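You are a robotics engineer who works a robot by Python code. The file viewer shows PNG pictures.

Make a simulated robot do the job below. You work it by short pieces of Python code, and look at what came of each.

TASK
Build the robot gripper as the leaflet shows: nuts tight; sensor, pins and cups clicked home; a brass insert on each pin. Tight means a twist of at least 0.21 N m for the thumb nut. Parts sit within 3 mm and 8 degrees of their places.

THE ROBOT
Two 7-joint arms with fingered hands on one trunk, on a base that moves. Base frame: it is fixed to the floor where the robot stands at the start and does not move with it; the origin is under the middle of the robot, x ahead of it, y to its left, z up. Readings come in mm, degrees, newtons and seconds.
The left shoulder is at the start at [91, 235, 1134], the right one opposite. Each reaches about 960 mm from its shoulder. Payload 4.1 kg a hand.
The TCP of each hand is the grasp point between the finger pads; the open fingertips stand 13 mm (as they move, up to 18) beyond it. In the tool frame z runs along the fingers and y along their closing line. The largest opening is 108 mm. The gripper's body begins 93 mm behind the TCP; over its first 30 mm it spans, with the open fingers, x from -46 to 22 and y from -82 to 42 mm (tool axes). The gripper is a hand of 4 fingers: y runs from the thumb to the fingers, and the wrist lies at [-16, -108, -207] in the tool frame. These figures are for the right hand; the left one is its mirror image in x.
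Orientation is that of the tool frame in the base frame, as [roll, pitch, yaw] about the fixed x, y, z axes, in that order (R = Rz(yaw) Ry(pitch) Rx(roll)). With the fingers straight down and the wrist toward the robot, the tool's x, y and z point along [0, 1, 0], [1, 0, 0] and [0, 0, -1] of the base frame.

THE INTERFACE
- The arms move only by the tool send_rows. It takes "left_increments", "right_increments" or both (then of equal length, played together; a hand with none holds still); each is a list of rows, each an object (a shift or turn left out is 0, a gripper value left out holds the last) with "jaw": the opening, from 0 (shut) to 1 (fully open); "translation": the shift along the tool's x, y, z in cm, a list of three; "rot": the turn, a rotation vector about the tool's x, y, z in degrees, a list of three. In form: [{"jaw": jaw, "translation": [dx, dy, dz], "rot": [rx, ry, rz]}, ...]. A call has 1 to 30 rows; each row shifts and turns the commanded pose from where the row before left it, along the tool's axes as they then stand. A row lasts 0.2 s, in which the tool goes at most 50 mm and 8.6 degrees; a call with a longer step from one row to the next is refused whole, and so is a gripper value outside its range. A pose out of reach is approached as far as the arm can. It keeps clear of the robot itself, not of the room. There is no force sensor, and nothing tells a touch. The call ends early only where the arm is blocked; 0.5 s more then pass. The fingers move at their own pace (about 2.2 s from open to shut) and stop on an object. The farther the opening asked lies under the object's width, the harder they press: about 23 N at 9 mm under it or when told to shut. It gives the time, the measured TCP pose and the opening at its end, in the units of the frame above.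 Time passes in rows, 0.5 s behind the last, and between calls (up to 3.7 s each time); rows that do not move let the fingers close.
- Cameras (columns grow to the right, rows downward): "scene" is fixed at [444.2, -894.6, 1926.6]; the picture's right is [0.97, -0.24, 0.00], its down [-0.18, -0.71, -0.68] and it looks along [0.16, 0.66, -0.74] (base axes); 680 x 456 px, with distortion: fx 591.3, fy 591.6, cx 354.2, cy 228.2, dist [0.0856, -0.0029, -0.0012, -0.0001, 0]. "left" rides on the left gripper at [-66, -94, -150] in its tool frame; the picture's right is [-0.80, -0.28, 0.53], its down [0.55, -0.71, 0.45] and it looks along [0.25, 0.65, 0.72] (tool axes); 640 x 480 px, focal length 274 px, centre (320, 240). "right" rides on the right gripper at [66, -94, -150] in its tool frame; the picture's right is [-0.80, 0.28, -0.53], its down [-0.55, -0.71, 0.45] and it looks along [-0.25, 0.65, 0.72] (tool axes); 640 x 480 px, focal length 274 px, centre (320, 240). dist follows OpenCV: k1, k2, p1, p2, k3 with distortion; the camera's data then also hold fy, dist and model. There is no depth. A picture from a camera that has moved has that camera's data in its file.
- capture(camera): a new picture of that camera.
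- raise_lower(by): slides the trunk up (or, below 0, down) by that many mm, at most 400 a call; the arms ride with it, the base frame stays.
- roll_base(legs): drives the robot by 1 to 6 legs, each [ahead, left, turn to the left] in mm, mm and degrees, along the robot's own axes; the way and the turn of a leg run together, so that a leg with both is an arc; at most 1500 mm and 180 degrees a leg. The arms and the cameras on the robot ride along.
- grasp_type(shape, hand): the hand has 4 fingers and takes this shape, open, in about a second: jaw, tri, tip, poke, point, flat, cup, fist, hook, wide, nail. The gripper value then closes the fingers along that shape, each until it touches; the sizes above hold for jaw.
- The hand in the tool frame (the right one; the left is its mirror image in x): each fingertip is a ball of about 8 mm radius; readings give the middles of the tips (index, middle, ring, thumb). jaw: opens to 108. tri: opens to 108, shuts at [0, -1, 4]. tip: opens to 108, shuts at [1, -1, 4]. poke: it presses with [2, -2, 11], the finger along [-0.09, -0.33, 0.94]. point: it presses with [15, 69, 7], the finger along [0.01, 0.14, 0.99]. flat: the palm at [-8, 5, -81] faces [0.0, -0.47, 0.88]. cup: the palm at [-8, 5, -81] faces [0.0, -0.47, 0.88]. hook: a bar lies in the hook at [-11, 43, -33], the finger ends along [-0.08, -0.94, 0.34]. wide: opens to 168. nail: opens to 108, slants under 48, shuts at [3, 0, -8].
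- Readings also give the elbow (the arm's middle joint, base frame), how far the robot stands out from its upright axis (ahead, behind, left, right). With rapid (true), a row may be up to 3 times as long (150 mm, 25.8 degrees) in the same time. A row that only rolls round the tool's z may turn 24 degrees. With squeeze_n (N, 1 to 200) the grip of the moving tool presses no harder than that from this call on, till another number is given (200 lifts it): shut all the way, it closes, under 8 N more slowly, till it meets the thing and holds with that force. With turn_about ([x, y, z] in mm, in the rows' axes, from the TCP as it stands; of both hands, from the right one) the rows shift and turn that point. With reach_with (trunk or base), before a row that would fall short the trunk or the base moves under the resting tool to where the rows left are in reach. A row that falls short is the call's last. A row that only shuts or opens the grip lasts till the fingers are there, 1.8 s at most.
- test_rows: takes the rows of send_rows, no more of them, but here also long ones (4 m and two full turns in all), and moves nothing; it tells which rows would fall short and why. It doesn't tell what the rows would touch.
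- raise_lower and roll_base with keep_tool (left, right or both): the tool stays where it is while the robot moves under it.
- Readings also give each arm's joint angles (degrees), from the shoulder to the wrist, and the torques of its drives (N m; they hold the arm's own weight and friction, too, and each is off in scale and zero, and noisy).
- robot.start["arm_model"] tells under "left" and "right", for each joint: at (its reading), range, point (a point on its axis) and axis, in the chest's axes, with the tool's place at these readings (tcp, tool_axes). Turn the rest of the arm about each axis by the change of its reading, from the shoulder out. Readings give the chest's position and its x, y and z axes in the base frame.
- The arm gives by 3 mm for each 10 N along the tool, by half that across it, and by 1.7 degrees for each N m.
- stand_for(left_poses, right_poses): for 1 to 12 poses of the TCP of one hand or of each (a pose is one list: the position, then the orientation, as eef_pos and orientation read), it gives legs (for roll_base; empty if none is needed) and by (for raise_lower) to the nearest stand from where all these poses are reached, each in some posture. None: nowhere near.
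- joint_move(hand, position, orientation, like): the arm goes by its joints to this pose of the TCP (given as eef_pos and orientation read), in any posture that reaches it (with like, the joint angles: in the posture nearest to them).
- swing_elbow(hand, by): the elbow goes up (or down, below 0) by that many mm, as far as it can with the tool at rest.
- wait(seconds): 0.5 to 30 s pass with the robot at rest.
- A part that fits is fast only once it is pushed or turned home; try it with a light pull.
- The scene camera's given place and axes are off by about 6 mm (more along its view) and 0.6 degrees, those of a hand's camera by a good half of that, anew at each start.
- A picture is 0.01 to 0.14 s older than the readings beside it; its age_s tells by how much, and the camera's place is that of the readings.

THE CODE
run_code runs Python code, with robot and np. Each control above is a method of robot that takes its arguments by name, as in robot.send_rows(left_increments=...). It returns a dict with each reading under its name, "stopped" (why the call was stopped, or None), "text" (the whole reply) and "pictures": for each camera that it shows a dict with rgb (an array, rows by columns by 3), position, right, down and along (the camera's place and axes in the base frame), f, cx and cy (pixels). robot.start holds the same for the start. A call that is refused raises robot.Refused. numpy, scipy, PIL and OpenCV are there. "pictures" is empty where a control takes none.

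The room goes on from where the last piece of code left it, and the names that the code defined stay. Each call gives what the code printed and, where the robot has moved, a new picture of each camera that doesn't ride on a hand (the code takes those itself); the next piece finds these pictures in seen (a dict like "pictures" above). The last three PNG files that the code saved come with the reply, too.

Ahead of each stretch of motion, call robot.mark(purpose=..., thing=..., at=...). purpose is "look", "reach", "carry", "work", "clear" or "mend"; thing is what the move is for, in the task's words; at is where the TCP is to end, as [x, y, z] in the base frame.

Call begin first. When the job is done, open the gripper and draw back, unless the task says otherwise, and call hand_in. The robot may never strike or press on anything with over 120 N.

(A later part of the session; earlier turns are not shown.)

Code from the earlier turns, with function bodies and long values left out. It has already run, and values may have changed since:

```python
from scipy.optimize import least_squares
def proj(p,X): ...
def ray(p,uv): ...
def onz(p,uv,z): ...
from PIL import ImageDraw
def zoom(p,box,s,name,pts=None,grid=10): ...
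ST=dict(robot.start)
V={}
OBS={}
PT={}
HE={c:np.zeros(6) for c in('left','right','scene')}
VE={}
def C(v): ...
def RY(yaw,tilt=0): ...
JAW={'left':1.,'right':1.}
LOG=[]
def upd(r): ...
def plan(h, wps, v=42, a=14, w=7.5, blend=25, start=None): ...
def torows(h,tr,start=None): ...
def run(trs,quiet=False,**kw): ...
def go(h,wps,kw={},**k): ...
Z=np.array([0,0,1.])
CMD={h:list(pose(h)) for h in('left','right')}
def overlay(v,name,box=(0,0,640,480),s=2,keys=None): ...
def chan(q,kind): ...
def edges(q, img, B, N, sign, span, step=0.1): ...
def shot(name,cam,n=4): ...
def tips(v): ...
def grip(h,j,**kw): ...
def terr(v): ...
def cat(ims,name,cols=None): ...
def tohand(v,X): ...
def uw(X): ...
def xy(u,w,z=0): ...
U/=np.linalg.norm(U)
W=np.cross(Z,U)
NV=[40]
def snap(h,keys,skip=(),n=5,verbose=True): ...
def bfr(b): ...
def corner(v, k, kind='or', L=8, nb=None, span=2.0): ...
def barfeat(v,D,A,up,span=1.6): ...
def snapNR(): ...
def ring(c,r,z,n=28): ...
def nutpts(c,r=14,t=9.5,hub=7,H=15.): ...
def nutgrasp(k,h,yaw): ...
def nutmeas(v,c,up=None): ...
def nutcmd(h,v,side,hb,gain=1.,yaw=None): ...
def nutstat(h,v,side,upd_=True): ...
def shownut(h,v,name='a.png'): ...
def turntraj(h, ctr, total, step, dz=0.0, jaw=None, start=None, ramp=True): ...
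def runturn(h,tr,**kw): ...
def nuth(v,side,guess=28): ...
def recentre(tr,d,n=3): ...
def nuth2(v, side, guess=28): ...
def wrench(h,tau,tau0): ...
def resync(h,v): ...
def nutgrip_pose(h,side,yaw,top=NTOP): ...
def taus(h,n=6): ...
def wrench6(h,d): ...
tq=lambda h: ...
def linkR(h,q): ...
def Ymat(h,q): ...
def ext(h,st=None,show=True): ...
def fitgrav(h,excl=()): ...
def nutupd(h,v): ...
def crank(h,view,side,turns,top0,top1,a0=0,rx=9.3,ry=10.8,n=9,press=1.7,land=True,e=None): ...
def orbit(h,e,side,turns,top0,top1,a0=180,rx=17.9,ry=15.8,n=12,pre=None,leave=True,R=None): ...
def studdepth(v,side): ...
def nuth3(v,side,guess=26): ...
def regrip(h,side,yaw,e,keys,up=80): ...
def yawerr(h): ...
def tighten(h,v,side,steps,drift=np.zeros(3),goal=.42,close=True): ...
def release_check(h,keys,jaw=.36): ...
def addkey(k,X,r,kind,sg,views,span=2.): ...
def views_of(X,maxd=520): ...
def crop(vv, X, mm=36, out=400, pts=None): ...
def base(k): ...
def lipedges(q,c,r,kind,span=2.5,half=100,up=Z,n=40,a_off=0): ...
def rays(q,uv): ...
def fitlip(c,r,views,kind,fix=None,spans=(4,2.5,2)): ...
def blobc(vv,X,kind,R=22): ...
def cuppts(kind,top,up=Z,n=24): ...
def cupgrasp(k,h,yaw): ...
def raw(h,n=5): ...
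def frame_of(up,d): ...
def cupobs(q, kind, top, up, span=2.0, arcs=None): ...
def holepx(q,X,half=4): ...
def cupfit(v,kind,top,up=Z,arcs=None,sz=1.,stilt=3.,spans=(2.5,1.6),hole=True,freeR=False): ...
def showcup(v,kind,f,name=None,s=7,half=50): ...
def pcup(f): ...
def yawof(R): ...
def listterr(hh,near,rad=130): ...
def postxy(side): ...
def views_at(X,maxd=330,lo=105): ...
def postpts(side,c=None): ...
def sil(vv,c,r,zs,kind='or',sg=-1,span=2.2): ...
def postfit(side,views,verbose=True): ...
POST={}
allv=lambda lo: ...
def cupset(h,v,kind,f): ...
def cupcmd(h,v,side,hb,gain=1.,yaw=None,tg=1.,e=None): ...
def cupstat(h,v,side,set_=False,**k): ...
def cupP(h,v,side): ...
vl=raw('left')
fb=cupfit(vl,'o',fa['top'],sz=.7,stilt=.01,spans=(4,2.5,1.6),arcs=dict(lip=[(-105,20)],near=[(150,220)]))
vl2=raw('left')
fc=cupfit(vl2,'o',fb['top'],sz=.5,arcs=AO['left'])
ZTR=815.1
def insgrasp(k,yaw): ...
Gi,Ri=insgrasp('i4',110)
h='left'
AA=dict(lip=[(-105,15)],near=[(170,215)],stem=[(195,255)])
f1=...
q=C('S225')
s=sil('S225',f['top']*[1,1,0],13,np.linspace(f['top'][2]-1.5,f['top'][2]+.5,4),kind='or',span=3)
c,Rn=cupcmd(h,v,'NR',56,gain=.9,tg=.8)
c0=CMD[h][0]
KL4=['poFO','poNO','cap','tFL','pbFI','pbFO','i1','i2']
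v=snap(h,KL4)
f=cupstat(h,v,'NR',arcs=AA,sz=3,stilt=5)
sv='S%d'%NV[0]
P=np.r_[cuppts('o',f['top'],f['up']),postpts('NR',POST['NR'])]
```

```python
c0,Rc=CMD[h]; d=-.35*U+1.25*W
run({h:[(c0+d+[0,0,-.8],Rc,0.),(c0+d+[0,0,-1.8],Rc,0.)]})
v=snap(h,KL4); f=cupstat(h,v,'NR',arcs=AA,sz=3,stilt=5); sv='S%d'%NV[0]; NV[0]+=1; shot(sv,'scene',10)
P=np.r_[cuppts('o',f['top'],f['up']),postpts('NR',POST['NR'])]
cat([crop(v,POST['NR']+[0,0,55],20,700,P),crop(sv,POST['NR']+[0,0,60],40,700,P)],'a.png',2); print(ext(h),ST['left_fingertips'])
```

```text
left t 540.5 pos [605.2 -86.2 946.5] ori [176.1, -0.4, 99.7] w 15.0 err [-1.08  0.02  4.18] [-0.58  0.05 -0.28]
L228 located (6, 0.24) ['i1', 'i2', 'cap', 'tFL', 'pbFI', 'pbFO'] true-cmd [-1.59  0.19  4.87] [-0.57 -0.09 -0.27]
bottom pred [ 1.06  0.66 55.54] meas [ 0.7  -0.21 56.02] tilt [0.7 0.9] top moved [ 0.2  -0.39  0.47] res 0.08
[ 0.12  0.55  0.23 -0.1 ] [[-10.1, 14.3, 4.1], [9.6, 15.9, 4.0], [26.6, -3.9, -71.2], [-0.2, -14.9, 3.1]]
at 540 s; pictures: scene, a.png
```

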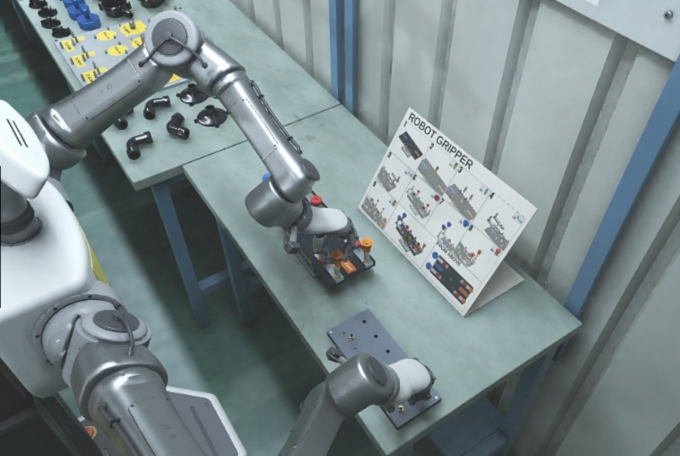

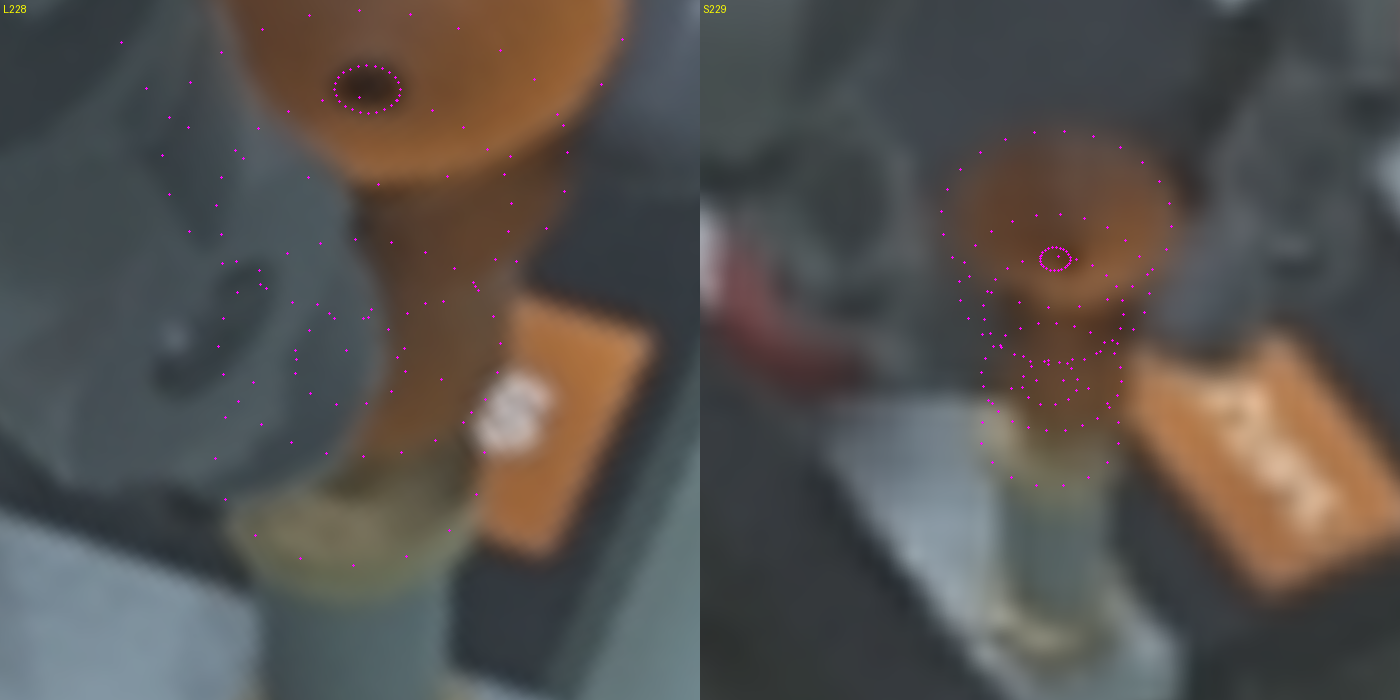

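```python
c0,Rc=CMD[h]; d=-.65*U-.3*W
run({h:[(c0+d+[0,0,-.8],Rc,0.),(c0+d+[0,0,-3],Rc,0.),(c0+d+[0,0,-5.3],Rc,0.)]})
v=snap(h,KL4); f=cupstat(h,v,'NR',arcs=AA,sz=3,stilt=5)
P=np.r_[cuppts('o',f['top'],f['up']),postpts('NR',POST['NR'])]
cat([crop(v,POST['NR']+[0,0,55],20,700,P),showcup(v,'o',f,s=10,half=35)],'a.png',2); print(ext(h),ST['left_fingertips'])
```

```text
left t 541.6 pos [603.5 -85.8 938.9] ori [176.1, -0.4, 99.7] w 15.6 err [-2.28 -0.09  1.88] [-0.58  0.05 -0.28]
L230 located (7, 0.17) ['i1', 'i2', 'cap', 'tFL', 'poFO', 'pbFI', 'pbFO'] true-cmd [-1.66 -0.35  3.91] [-0.58  0.05 -0.22]
bottom pred [ 0.87  0.06 49.28] meas [ 0.29 -0.72 49.2 ] tilt [0.3 1.2] top moved [-0.23 -0.25 -0.09] res 0.1
[-0.27  1.   -0.88 -0.02] [[-10.4, 12.6, 3.5], [10.3, 16.6, 4.0], [26.6, -3.9, -71.2], [0.0, -15.7, 3.7]]
at 542 s; pictures: scene, a.png
```

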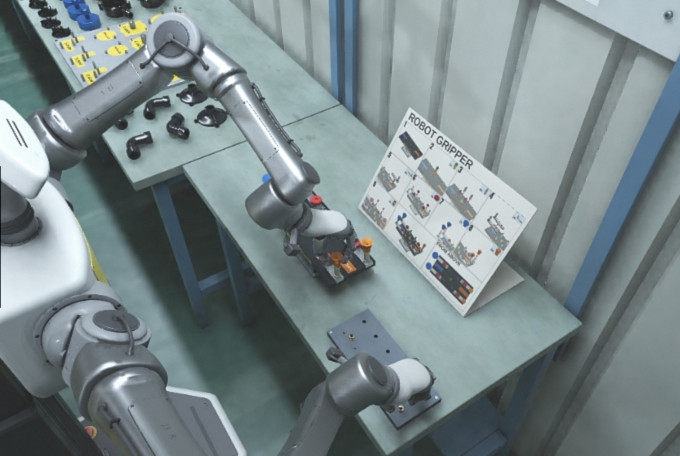

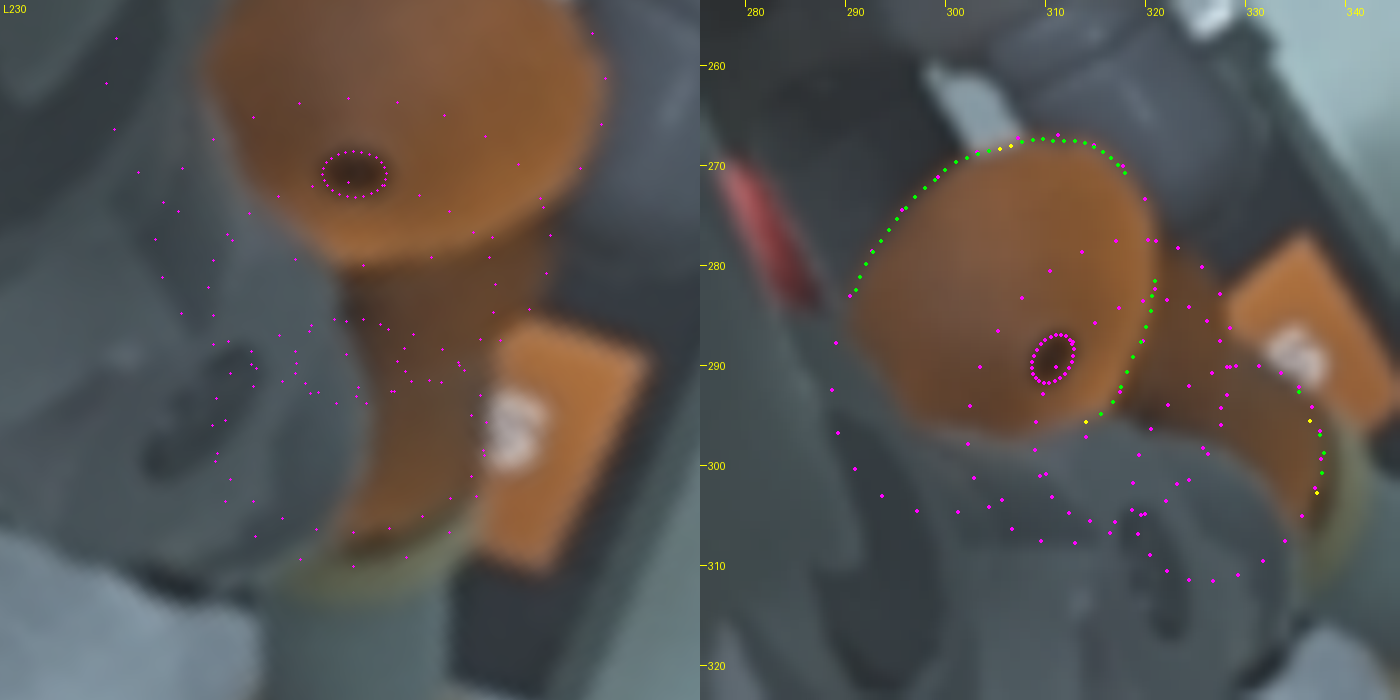

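```python
c0,Rc=CMD[h]; d=-.2*U
robot.mark(purpose='work',thing='press the last orange cup home',at=[float(x) for x in c0+[0,0,-5]])
run({h:[(c0+d+[0,0,-z],Rc,0.) for z in (2,4.3,6.3,8,9.3,10)]},squeeze_n=18)
A2=dict(lip=[(-100,10)],near=[(175,215)])
vseat=snap(h,KL4); f=cupstat(h,vseat,'NR',sz=3,arcs=A2); x=ext(h); print(x,ST['left_fingertips'])
PS=np.r_[cuppts('o',POST['NR']+[0,0,73]),postpts('NR',POST['NR'])]
cat([crop(vseat,POST['NR']+[0,0,55],20,700,PS),showcup(vseat,'o',f,s=10,half=35)],'a.png',2)
```

```text
left t 543.3 pos [602.5 -85.2 935.3] ori [175.9, -0.3, 100.0] w 16.1 err [-3.21  0.32  8.28] [-0.65 -0.17  0.02]
L231 located (5, 0.16) ['i1', 'cap', 'tFL', 'pbFI', 'pbFO'] true-cmd [-1.95 -0.41  9.5 ] [-0.64 -0.2  -0.1 ]
bottom pred [ 0.68 -0.15 44.87] meas [ 0.26 -0.97 46.32] tilt [ 0.7 -0.1] top moved [ 0.18 -0.82  1.45] res 0.05
[  0.76   1.96 -12.86   0.02] [[-9.9, 12.6, 3.9], [9.2, 15.6, 4.1], [26.6, -3.9, -71.2], [-0.9, -14.9, 2.9]]
at 543 s; pictures: scene, a.png
```

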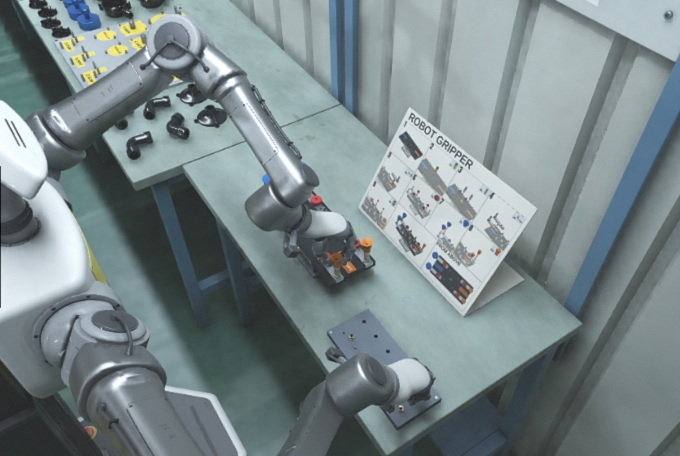

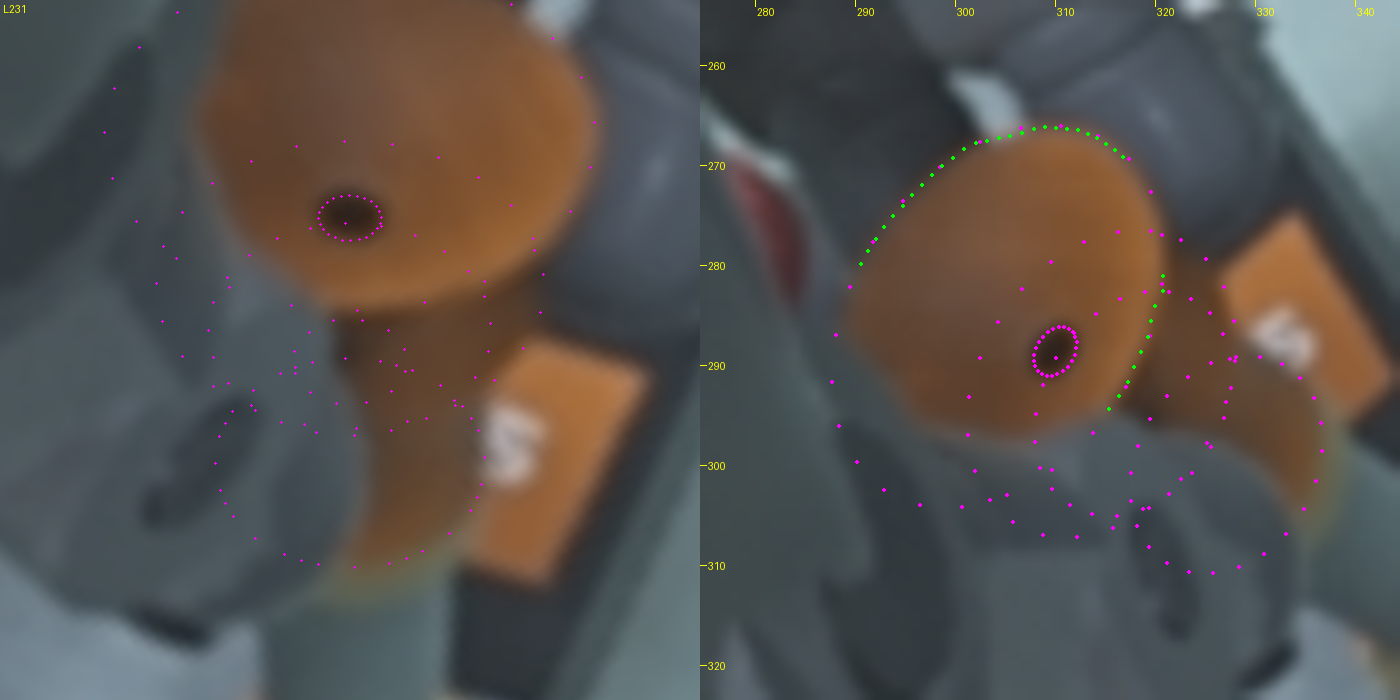

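```python
c0,Rc=CMD[h]; robot.mark(purpose='work',thing='light pull on the last orange cup',at=[float(x) for x in c0+[0,0,8]])
run({h:[(c0+[0,0,z],Rc,0.) for z in (3,6.3,9)]})
v=snap(h,KL4); f=cupstat(h,v,'NR',sz=3,arcs=A2); print(ext(h),ST['left_fingertips'])
cat([crop(vseat,POST['NR']+[0,0,55],20,700,PS),crop(v,POST['NR']+[0,0,55],20,700,PS)],'a.png',2)
```

```text
left t 544.4 pos [603.1 -84.4 937. ] ori [176.0, -0.3, 99.8] w 14.1 err [-2.61  1.12  0.98] [-0.66 -0.07 -0.18]
L232 located (5, 0.18) ['i1', 'cap', 'tFL', 'pbFI', 'pbFO'] true-cmd [-2.33 -0.22  2.  ] [-0.63 -0.08 -0.17]
bottom pred [ 0.36 -0.49 46.38] meas [ 0.19 -0.72 46.06] tilt [ 0.5 -0.6] top moved [ 0.34 -0.5  -0.31] res 0.07
[-4.4   2.    3.28  0.03] [[-10.1, 12.6, 3.9], [9.2, 15.6, 4.1], [26.6, -3.9, -71.2], [0.6, -16.1, 2.9]]
at 544 s; pictures: scene, a.png
```

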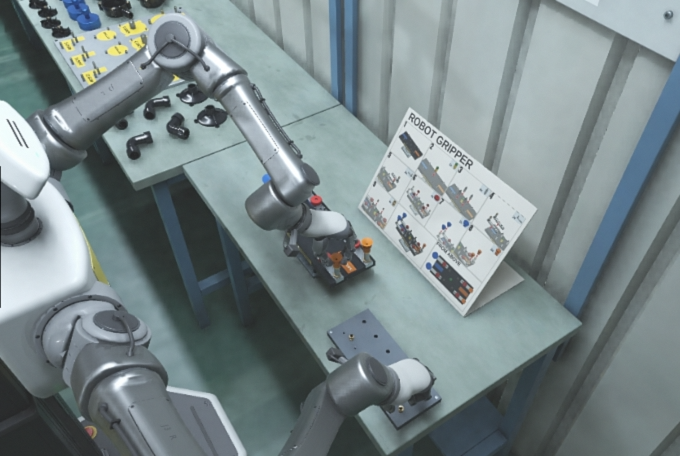

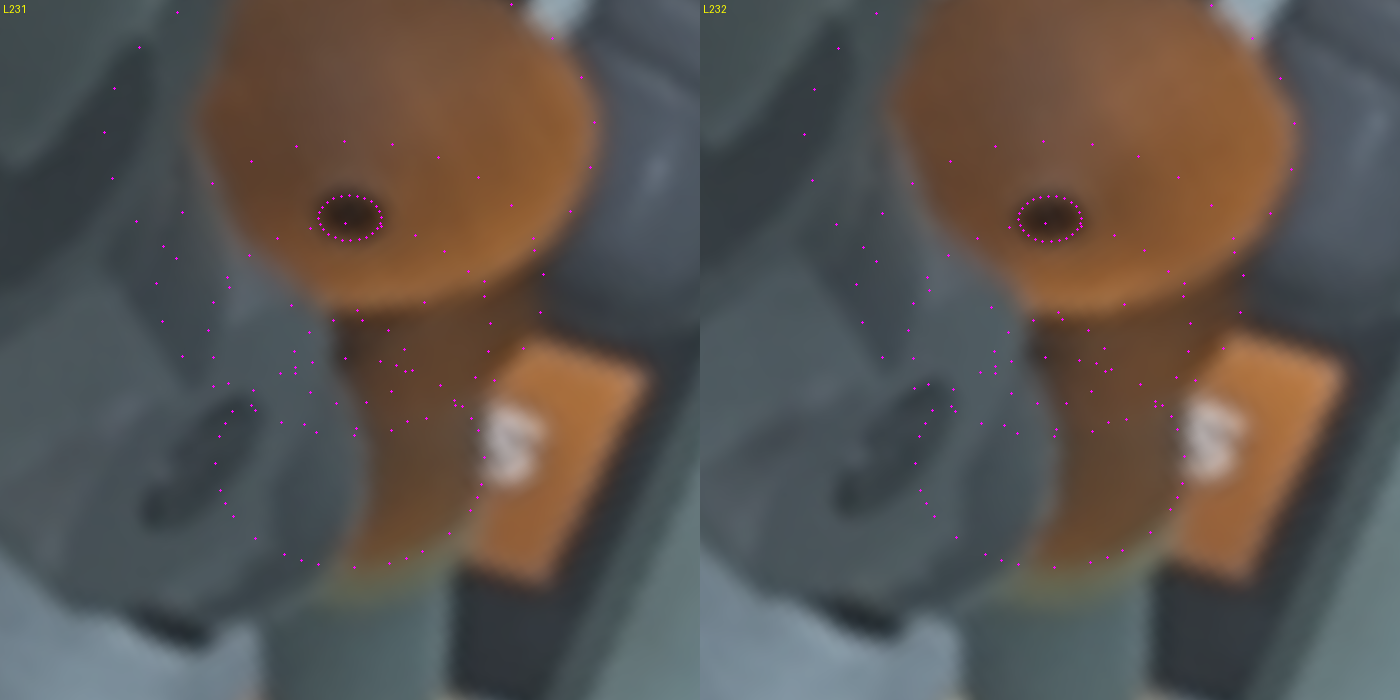

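```python
cl,Rl=CMD['left']
trL=plan('left',[(cl+[0,0,62],None,.4),(xy(-330,10,140),RY(125,-1.8),.6)],v=40,a=11,blend=30,start=(cl,Rl,.38))
t=robot.test_rows(left_increments=torows('left',trL))['text']; print(len(trL),t[:22]); assert t.startswith('every')
KI=['i1','i2','i3','i4','d2','d3','d4']
robot.mark(purpose='reach',thing='brass insert',at=[float(x) for x in Gi])
upd(robot.grasp_type(shape='tip',hand='right')); JAW['right']=1.
vr=snap('right',KI); print(ST['right_fingertips'])
c=Gi-terr(vr)+[0,0,.2]; c0=CMD['right'][0]
trR=[(p_,R_,.25) for p_,R_,_ in plan('right',[(np.r_[c[:2],c0[2]-8],),(c,)],v=6,a=3,blend=4)]; print(len(trR),c-c0)
robot.mark(purpose='clear',thing='orange cup on the near-right post (left hand); right hand reaches for a brass insert',at=[float(x) for x in xy(-330,10,140)])
run({'left':[(cl,Rl,.38)]},quiet=True)
run({'left':trL,'right':trR})
vr=snap('right',KI); print('insert top in hand',tohand(vr,PT['i4']),'tips',(tips(vr)-PT['i4']).round(1),ext('right'))
zoom(C(vr),(260,240,360,340),8,'a.png',proj(C(vr),ring(PT['i4'],3,PT['i4'][2],12)))
```

```text
17 every row is in reach

R233 located (4, 0.03) ['i1', 'i2', 'i3', 'i4'] true-cmd [0.68 1.9  0.75] [0.32 0.24 0.07]
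[[0.1, 61.8, 2.7], [-9.9, -5.2, -47.2], [-27.5, -7.9, -60.2], [-7.4, -61.3, 1.9]]
9 [ -0.18   0.1  -42.05]
left t 551.3 pos [ 491.   369.2 1011. ] ori [178.4, 0.8, 124.6] w 63.2 err [-0.07 -0.48  0.92] [-0.77 -0.29 -0.4 ]
right t 551.3 pos [ 664.  -392.5  829.4] ori [178.4, -0.4, 110.1] w 27.5 err [1.23 3.75 1.52] [0.31 0.33 0.1 ]
R234 located (4, 0.03) ['i1', 'i2', 'i3', 'i4'] true-cmd [0.91 4.1  1.84] [0.21 0.29 0.07]
insert top in hand [-1.69 -1.9   1.5 ] tips [[ 20.    8.8  -1.4]
 [ -0.6  -9.6  52.6]
 [  1.1 -27.3  60.2]
 [-20.4  -6.4  -2. ]] [ 0.01 -0.07 -3.18  0.02]
at 551 s; pictures: scene, a.png
```

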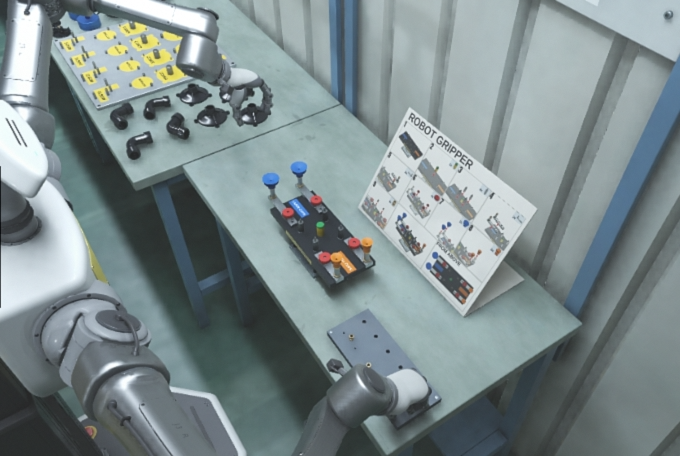

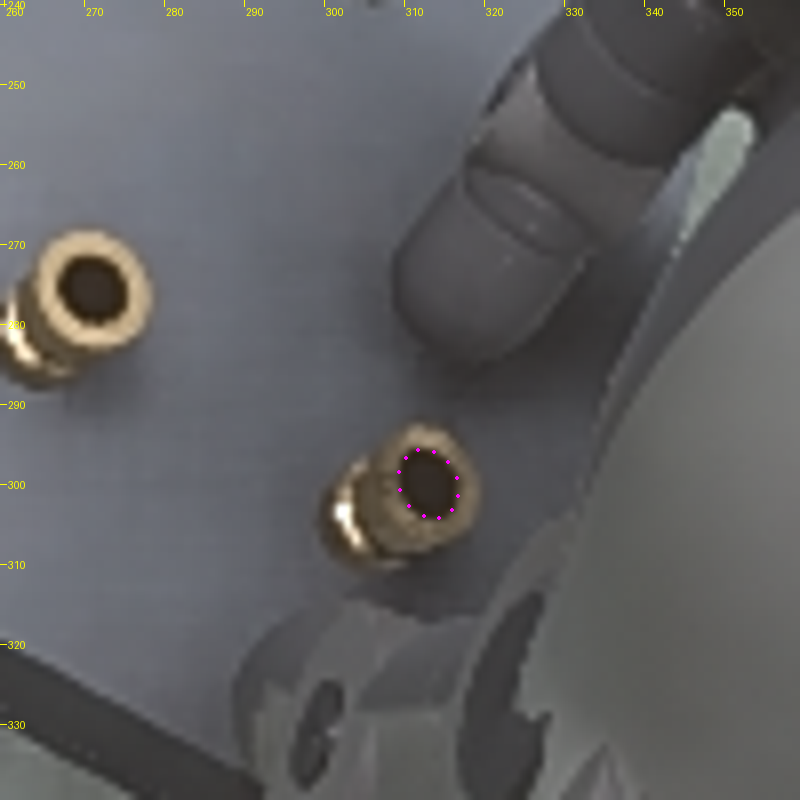

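```python
h='right'; x=tohand(vr,PT['i4']); c0,Rc=CMD[h]; d=Rc@(x-[.3,-1.,.1])
run({h:[(c0+d*.6,Rc,.22),(c0+d,Rc,.19)]},quiet=True)
vr=snap('right',KI); x=tohand(vr,PT['i4']); print('insert top in hand',x,'tips',(tips(vr)-PT['i4']).round(1),ext('right'))
if np.linalg.norm((x-[.3,-1,0])[:2])<1.2 and x[2]<1.2:
    grip(h,0.,squeeze_n=9)
    vr=snap('right',['i1','i2','i3','d2','d3','d4'])
zoom(C(vr),(275,255,345,325),10,'a.png',proj(C(vr),ring(PT['i4'],3,PT['i4'][2],12)))
```

```text
R235 located (4, 0.61) ['i1', 'i2', 'i3', 'i4'] true-cmd [ 1.26  4.6  -0.23] [0.5  0.31 0.15]
insert top in hand [-0.02 -1.44 -1.97] tips [[  8.6   5.4  -3.4]
 [ -0.2 -10.3  53.1]
 [  2.8 -28.4  61.6]
 [ -9.5  -2.5  -3.1]] [-0.81  1.   -1.12  0.12]
grip 15.5 [[1.7, 9.1, 3.3], [-8.8, -3.4, -61.0], [-26.9, -5.2, -67.9], [0.2, -12.6, 2.4]]
R236 located (3, 0.01) ['i1', 'i2', 'i3'] true-cmd [0.33 4.22 2.04] [0.23 0.24 0.07]
at 553 s; pictures: scene, a.png
```

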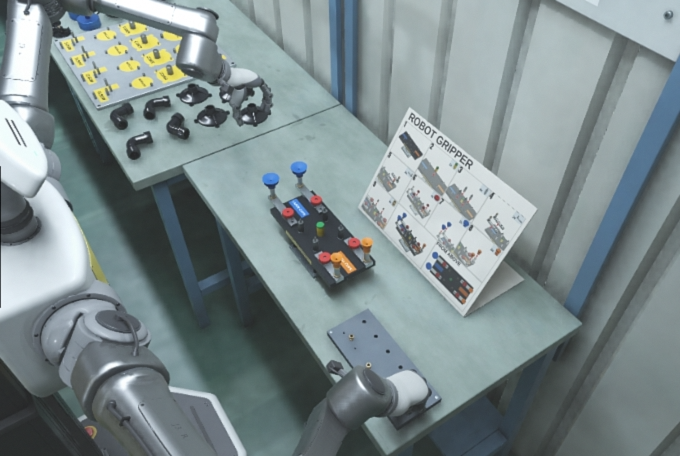

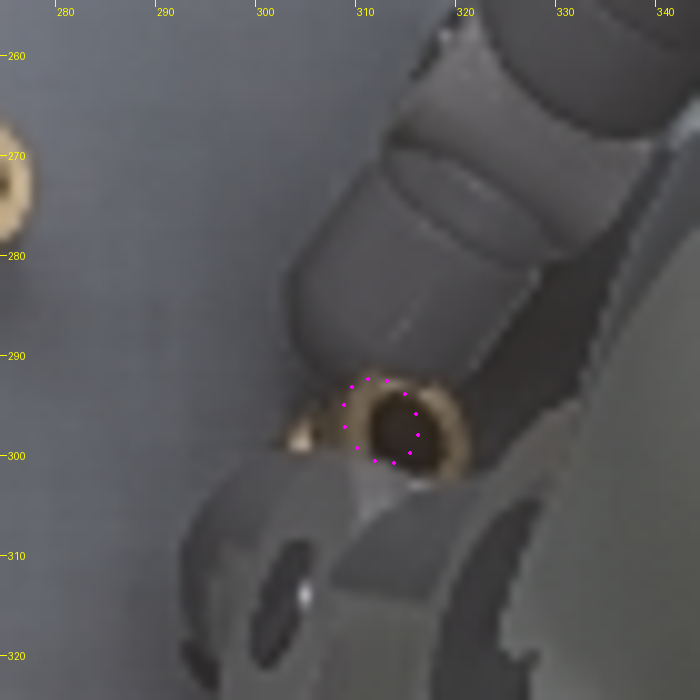

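```python
for vv in ['R234','R235','R236']:
    s=V[vv]['st']; print(vv,s['t'],s['right_width'],s['right_fingertips'],s['right_eef_pos'],V[vv]['cmd'][0])
print(LOG[-2]['text'][:900]); print(LOG[-1]['text'][:600])
cat([zoom(C(vv),(275,255,345,325),9,None,proj(C(vv),ring(PT['i4'],3,PT['i4'][2],12))) for vv in ['R234','R235','R236']],'a.png',2)
```

```text
Traceback (most recent call last):
  File "code280", line 2, in <module>
    s=V[vv]['st']; print(vv,s['t'],s['right_width'],s['right_fingertips'],s['right_eef_pos'],V[vv]['cmd'][0])
                            ~^^^^^
KeyError: 't'
at 553 s; pictures: none, as the robot has not moved
```

```python
for L in LOG[-4:]: print(L.get('t'),L.get('right_width'),L.get('right_fingertips'),L.get('right_eef_pos'))
for vv in ['R234','R235','R236']: print(vv,V[vv]['st']['right_fingertips'],V[vv]['cmd'][0])
print(LOG[-2]['text'][:700])
cat([zoom(C(vv),(275,255,345,325),9,None,proj(C(vv),ring(PT['i4'],3,PT['i4'][2],12))) for vv in ['R234','R235','R236']],'a.png',2)
```

```text
546.7 101.7 [[0.1, 61.8, 2.7], [-10.2, -4.3, -51.2], [-27.5, -7.9, -60.2], [-7.4, -61.3, 1.9]] [664.0, -395.0, 870.6]
551.3 27.5 [[-0.3, 19.9, 3.5], [-10.2, -4.3, -51.2], [-27.4, -8.6, -59.0], [-0.7, -23.3, 2.9]] [664.0, -392.5, 829.4]
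552.1 20.1 [[2.0, 8.4, 1.7], [-9.1, -3.6, -55.3], [-27.0, -6.8, -64.0], [0.9, -11.3, 0.8]] [663.1, -394.1, 827.7]
552.8 15.5 [[1.7, 9.1, 3.3], [-8.8, -3.4, -61.0], [-26.9, -5.2, -67.9], [0.2, -12.6, 2.4]] [663.2, -394.9, 828.0]
R234 [[-0.3, 19.9, 3.5], [-10.2, -4.3, -51.2], [-27.4, -8.6, -59.0], [-0.7, -23.3, 2.9]] [ 662.77 -396.25  827.88]
R235 [[2.0, 8.4, 1.7], [-9.1, -3.6, -55.3], [-27.0, -6.8, -64.0], [0.9, -11.3, 0.8]] [ 662.65 -398.41  826.46]
R236 [[1.7, 9.1, 3.3], [-8.8, -3.4, -61.0], [-26.9, -5.2, -67.9], [0.2, -12.6, 2.4]] [ 662.65 -398.41  826.46]
t: 552.1
left_eef_pos: [491.3, 368.8, 1011.2]
left_orientation: [178.4, 0.8, 124.6]
left_width: 63.2
left_shape: tri
left_fingertips: [[-9.9, 39.2, 4.1], [8.4, 39.4, 3.5], [26.6, -7.8, -60.0], [4.2, -40.1, 3.3]]
left_joint angles: [120.9, 81.3, -119.8, 108.2, -101.8, 53.3, -110.5]
left_joint torques: [18.38, -1.31, 7.38, -4.74, 0.11, -0.46, 0.13]
left_elbow: [93.1, 434.3, 1333.7]
right_eef_pos: [663.1, -394.1, 827.7]
right_orientation: [178.4, -0.4, 110.2]
right_width: 20.1
right_shape: tip
right_fingertips: [[2.0, 8.4, 1.7], [-9.1, -3.6, -55.3], [-27.0, -6.8, -64.0], [0.9, -11.3, 0.8]]
right_joint angles: [50.9, 102.8, -88.8, 129.2, 22.5, -32.0, 84.7]
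right_joint torques: [9.19, 11.21, 7.45
at 553 s; pictures: a.png
```

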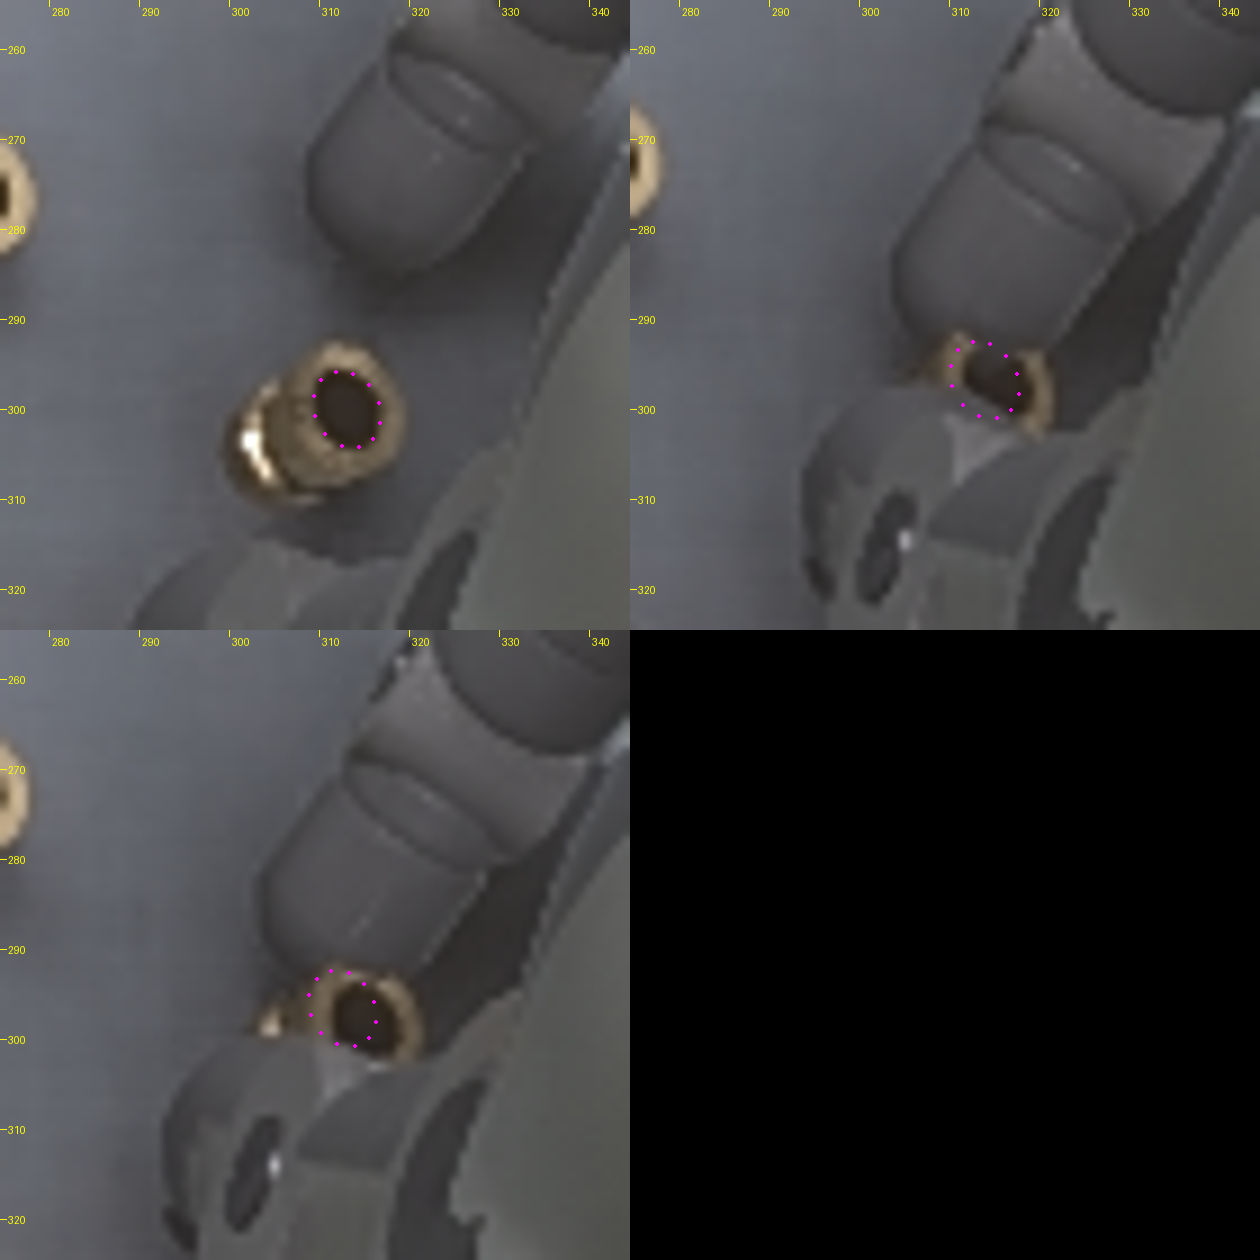

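```python
IH=13.1
def insobs(q,top,up,arcs,span=1.2):
    a,b=frame_of(up,top-q['position']); g=chan(q,'g'); col=chan(q,'or'); out=[]
    def do(i,r,z,a0,a1,n,img,sg,sp):
        th=np.radians(np.linspace(a0,a1,n)); N=np.cos(th)[:,None]*a+np.sin(th)[:,None]*b; B=top+z*up+N*r
        off,pk,ok=edges(q,img,B,N,sg,sp); ok&=pk>.3*np.percentile(pk,75)
        for P in (B+N*off[:,None])[ok]: out.append((i,proj(q,P)))
    for a0,a1 in arcs.get('bore',[(0,350)]): do(0,IR[0],0,a0,a1,int(abs(a1-a0)/10),g,1,span)
    for a0,a1 in arcs.get('rim',[]): do(1,IR[1],0,a0,a1,int(abs(a1-a0)/10),col,-1,span)
    for a0,a1 in arcs.get('foot',[]): do(2,IR[2],-IH,a0,a1,int(abs(a1-a0)/10),col,-1,1.8)
    return out
IR=[3.1,5.1,4.6]
def insfit(v,top,up=Z,arcs={},sz=.5,stilt=5.,freeR=False,it=3):
    q=C(v); top0=np.array(top,float); up0=np.array(up,float); top=top0.copy(); up=up0.copy(); e1=np.cross(W,up0); e2=np.cross(up0,e1)
    def unp(x): u=up0+np.radians(x[3])*e1+np.radians(x[4])*e2; return x[:3],u/np.linalg.norm(u)
    x=np.r_[top,0,0,IR]
    for k in range(it):
        O=insobs(q,top,up,arcs,1.8 if k==0 else 1.1); D=np.array([ray(q,u) for _,u in O]); I=np.array([i for i,_ in O])
        def res(x):
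            t,u=unp(x); cc=t-(I==2)[:,None]*IH*u; E=q['position']+D*(((cc-q['position'])@u)/(D@u))[:,None]
            return np.r_[(np.linalg.norm(E-cc,axis=1)-x[5:8][I])/.12,(x[2]-top0[2])/sz,x[3:5]/stilt,(x[5:8]-IR)/(1 if freeR else .08)]
        def loss(z):
            rho=np.array([np.log1p(z),1/(1+z),-1/(1+z)**2]); rho[0,len(O):]=z[len(O):]; rho[1,len(O):]=1; rho[2,len(O):]=0; return rho
        x=least_squares(res,x,loss=loss).x; top,up=unp(x)
    rr=res(x)[:len(O)]*.12; return dict(top=top.copy(),up=up,R=x[5:8].round(2),res=float(np.median(abs(rr))),O=O,r=rr)
def inspts(top,up=Z,n=16):
    a=np.cross(up,[1,0,0]); a/=np.linalg.norm(a); b=np.cross(up,a); th=np.linspace(0,2*np.pi,n,endpoint=False); N=np.cos(th)[:,None]*a+np.sin(th)[:,None]*b
    return np.r_[top+IR[1]*N,top-IH*up+IR[2]*N]
def showins(v,f,s=14,half=22,extra=None):
    q=C(v); u=proj(q,f['top']-8*f['up']); box=(u[0]-half,u[1]-half,u[0]+half,u[1]+half); P=inspts(f['top'],f['up']); P=P if extra is None else np.r_[P,extra]
    im=zoom(q,box,s,None,proj(q,P)); d=ImageDraw.Draw(im); x0,y0=int(box[0]),int(box[1])
    for (_,p),r in zip(f['O'],f['r']): X,Y=(p[0]-x0+.5)*s,(p[1]-y0+.5)*s; d.ellipse([X-2,Y-2,X+2,Y+2],fill=(0,255,0) if abs(r)<.25 else (255,255,0))
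    return im
def pins_(v,f): print(v,'top',uw(f['top']).round(2),'tilt',np.degrees([f['up']@U,f['up']@W]).round(1),'R',f['R'],'res',round(f['res'],2),'in hand',tohand(v,f['top']).round(2),tohand(v,f['top']-IH*f['up']).round(2))
f0=insfit('R234',PT['i4'],arcs=dict(rim=[(-100,100)],foot=[(100,260)]),sz=.01,stilt=.01,freeR=True); pins_('R234',f0); IR=list(f0['R'])
AI=dict(bore=[(-80,200)],rim=[(-70,110)],foot=[(105,160)])
f1=insfit('R234',PT['i4'],arcs=AI,sz=.3); pins_('R234',f1)
VE['R236']=np.r_[CMD['right'][0]+terr('R234')-V['R236']['tcp'],VE['R236'][3:]]
f2=insfit('R236',PT['i4']+1.3*U-.6*W,arcs=AI,sz=.3); pins_('R236',f2)
cat([showins('R234',f0),showins('R236',f2)],'a.png')
```

```text
R234 top [446.56 -90.66 -41.92] tilt [-0. -0.] R [3.15 5.05 3.55] res 0.05 in hand [-1.71 -1.85  1.5 ] [-1.77 -2.22 14.59]
R234 top [446.55 -90.64 -41.95] tilt [ 0.1 -1.6] R [3.12 5.03 3.53] res 0.06 in hand [-1.7  -1.84  1.53] [-1.75 -1.84 14.63]
R236 top [448.97 -90.2  -41.96] tilt [-5.6  5.9] R [3.08 4.97 3.53] res 0.1 in hand [-2.13 -0.5   0.15] [-3.48 -2.21 13.07]
at 553 s; pictures: a.png
```

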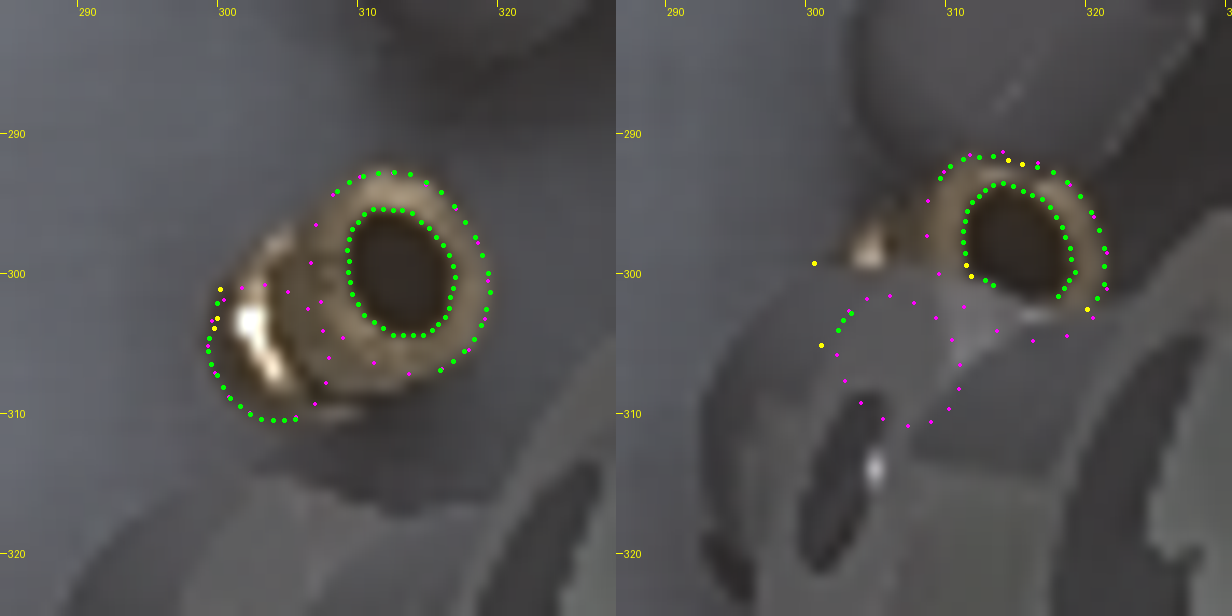

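```python
robot.mark(purpose='mend',thing='brass insert, off-centre in the pinch',at=[float(x) for x in CMD[h][0]])
grip(h,.26,squeeze_n=7)
vr=snap('right',['i1','i2','i3']); VE[vr]=np.r_[CMD['right'][0]+terr('R234')-V[vr]['tcp'],VE[vr][3:]]
IR[2]=3.55
f0=insfit(vr,f2['top'],arcs=dict(rim=[(-100,100)],foot=[(100,260)]),sz=.2,stilt=5); pins_(vr,f0); showins(vr,f0,half=28).save('a.png')
```

```text
grip 31.3 [[-0.3, 21.6, 4.2], [-9.3, -5.9, -53.1], [-26.9, -6.5, -61.2], [-1.4, -28.4, 2.9]]
R237 located (3, 0.04) ['i1', 'i2', 'i3'] true-cmd [0.85 4.63 2.25] [0.24 0.16 0.07]
R237 top [449.7  -90.64 -41.92] tilt [-0.1  5.3] R [3.23 5.07 3.57] res 0.49 in hand [-2.86 -0.93  0.1 ] [-2.95 -2.54 13.1 ]
at 554 s; pictures: scene, a.png
```

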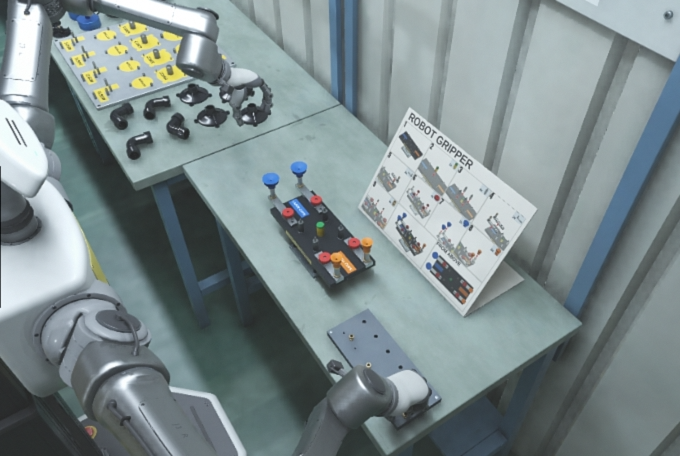

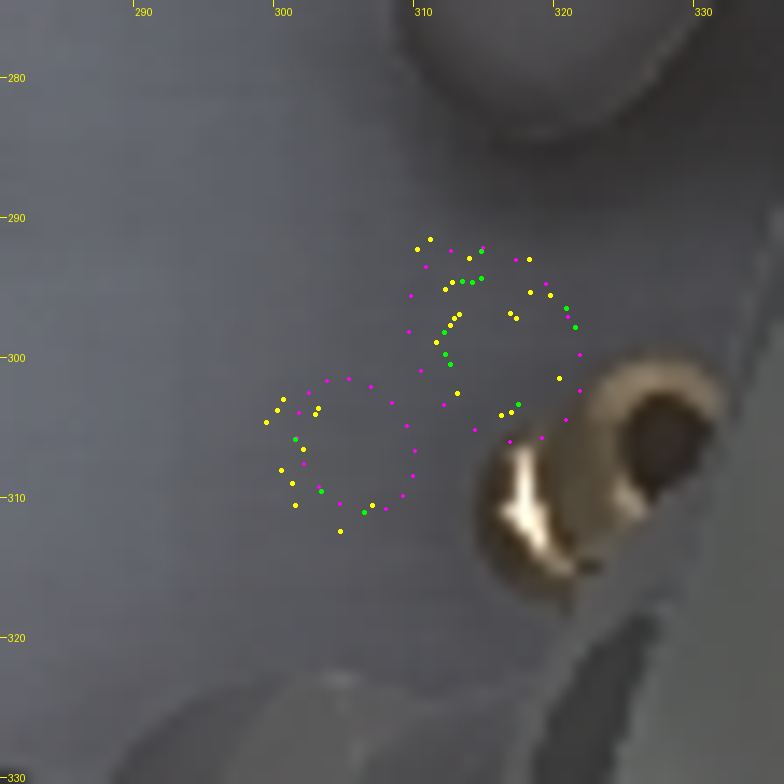

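```python
X=onz(C(vr),(328,306),ZTR+IH)
f0=insfit(vr,X,arcs=dict(bore=[(40,250)],rim=[(45,110)],foot=[(105,220)]),sz=.2,stilt=5); pins_(vr,f0)
f0=insfit(vr,X,arcs=dict(bore=[(40,250)],rim=[(45,110)],foot=[(105,220)]),sz=.2,stilt=.1); pins_(vr,f0); showins(vr,f0,half=28).save('a.png'); overlay(vr,'b.png',box=(200,200,440,420),s=4,keys=['i3','i4'])
```

```text
R237 top [460.74 -90.65 -41.91] tilt [-2.2 -7.9] R [3.08 4.96 3.55] res 0.09 in hand [-13.89  -0.95   0.03] [-14.47   0.47  13.04]
R237 top [460.83 -90.74 -41.91] tilt [-0. -0.] R [3.23 5.05 3.45] res 0.09 in hand [-13.98  -1.05   0.02] [-14.05  -1.44  13.12]
at 554 s; pictures: a.png, b.png
```

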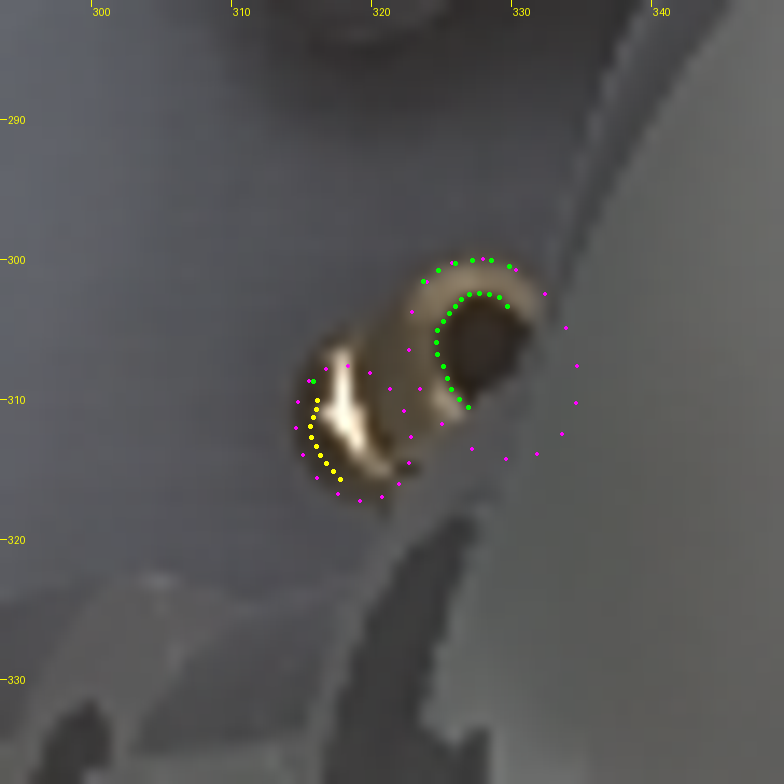

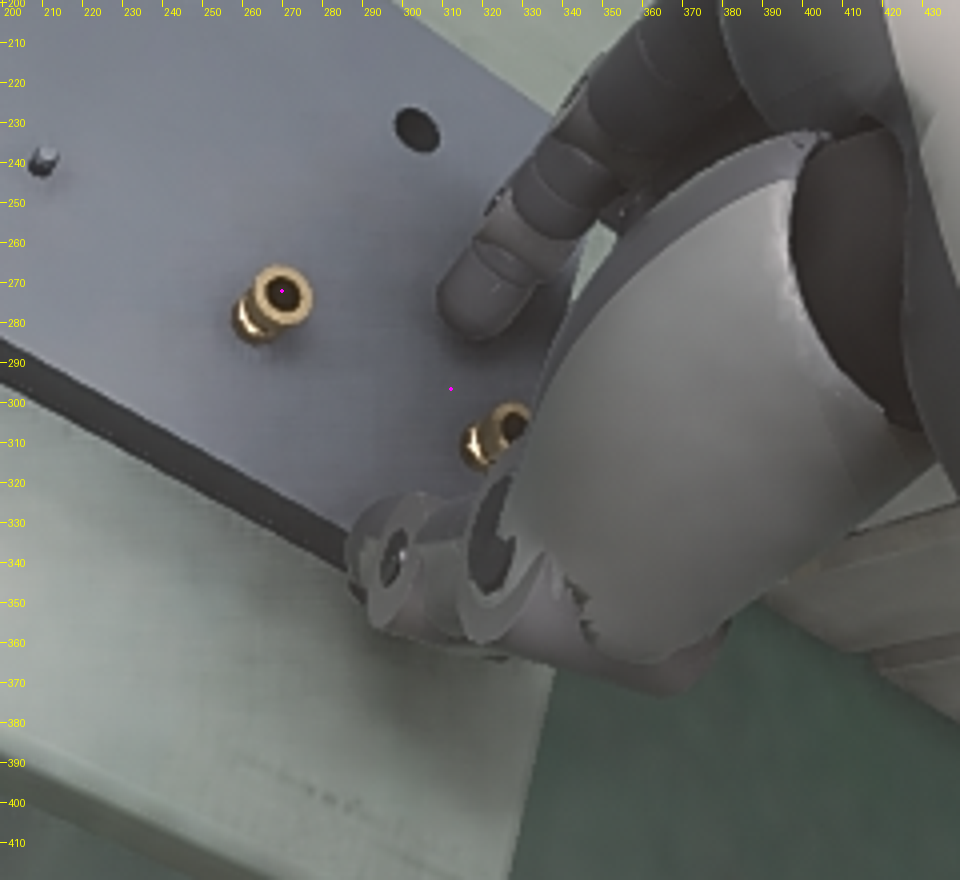

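```python
PT['i4']=f0['top'].copy(); PT['i4'][2]=ZTR+IH
x=tohand(vr,PT['i4']); c0,Rc=CMD[h]; d=Rc@(x-[1.1,-1.5,.9]); print(d)
run({h:[(c0+d*[.15,.15,0]+[0,0,1.5],Rc,.26),(c0+d*[.6,.6,0]+[0,0,1.5],Rc,.26),(c0+d*[.93,.93,0]+[0,0,1.2],Rc,.26),(c0+d,Rc,.26)]})
vr=snap('right',['i2','i3','i4','d3','d4']); f0=insfit(vr,PT['i4'],arcs=dict(rim=[(-100,100)],foot=[(100,260)]),sz=.01,stilt=.1); pins_(vr,f0)
print('tips',(tips(vr)-PT['i4']).round(1)[[0,3]],ST['right_fingertips'],ext(h)); showins(vr,f0,half=28).save('a.png')
```

```text
[  5.56 -14.03   0.92]
right t 555.6 pos [ 669.8 -408.1  829.2] ori [178.4, -0.3, 110.0] w 28.3 err [1.6  4.34 1.83] [0.21 0.29 0.  ]
R238 located (3, 0.19) ['i2', 'i3', 'i4'] true-cmd [0.64 3.37 1.86] [ 0.15  0.27 -0.13]
R238 top [460.73 -90.61 -41.88] tilt [-0. -0.] R [3.17 5.06 3.41] res 0.08 in hand [ 1.78 -0.85  1.02] [ 1.72 -1.21 14.12]
tips [[ 22.    5.8  -2.6]
 [-21.2 -11.5  -3.7]] [[-0.3, 21.6, 4.2], [-9.8, -4.4, -50.9], [-27.3, -7.0, -59.8], [-2.0, -24.9, 4.0]] [ 0.05  2.64 -1.01  0.02]
at 556 s; pictures: scene, a.png
```

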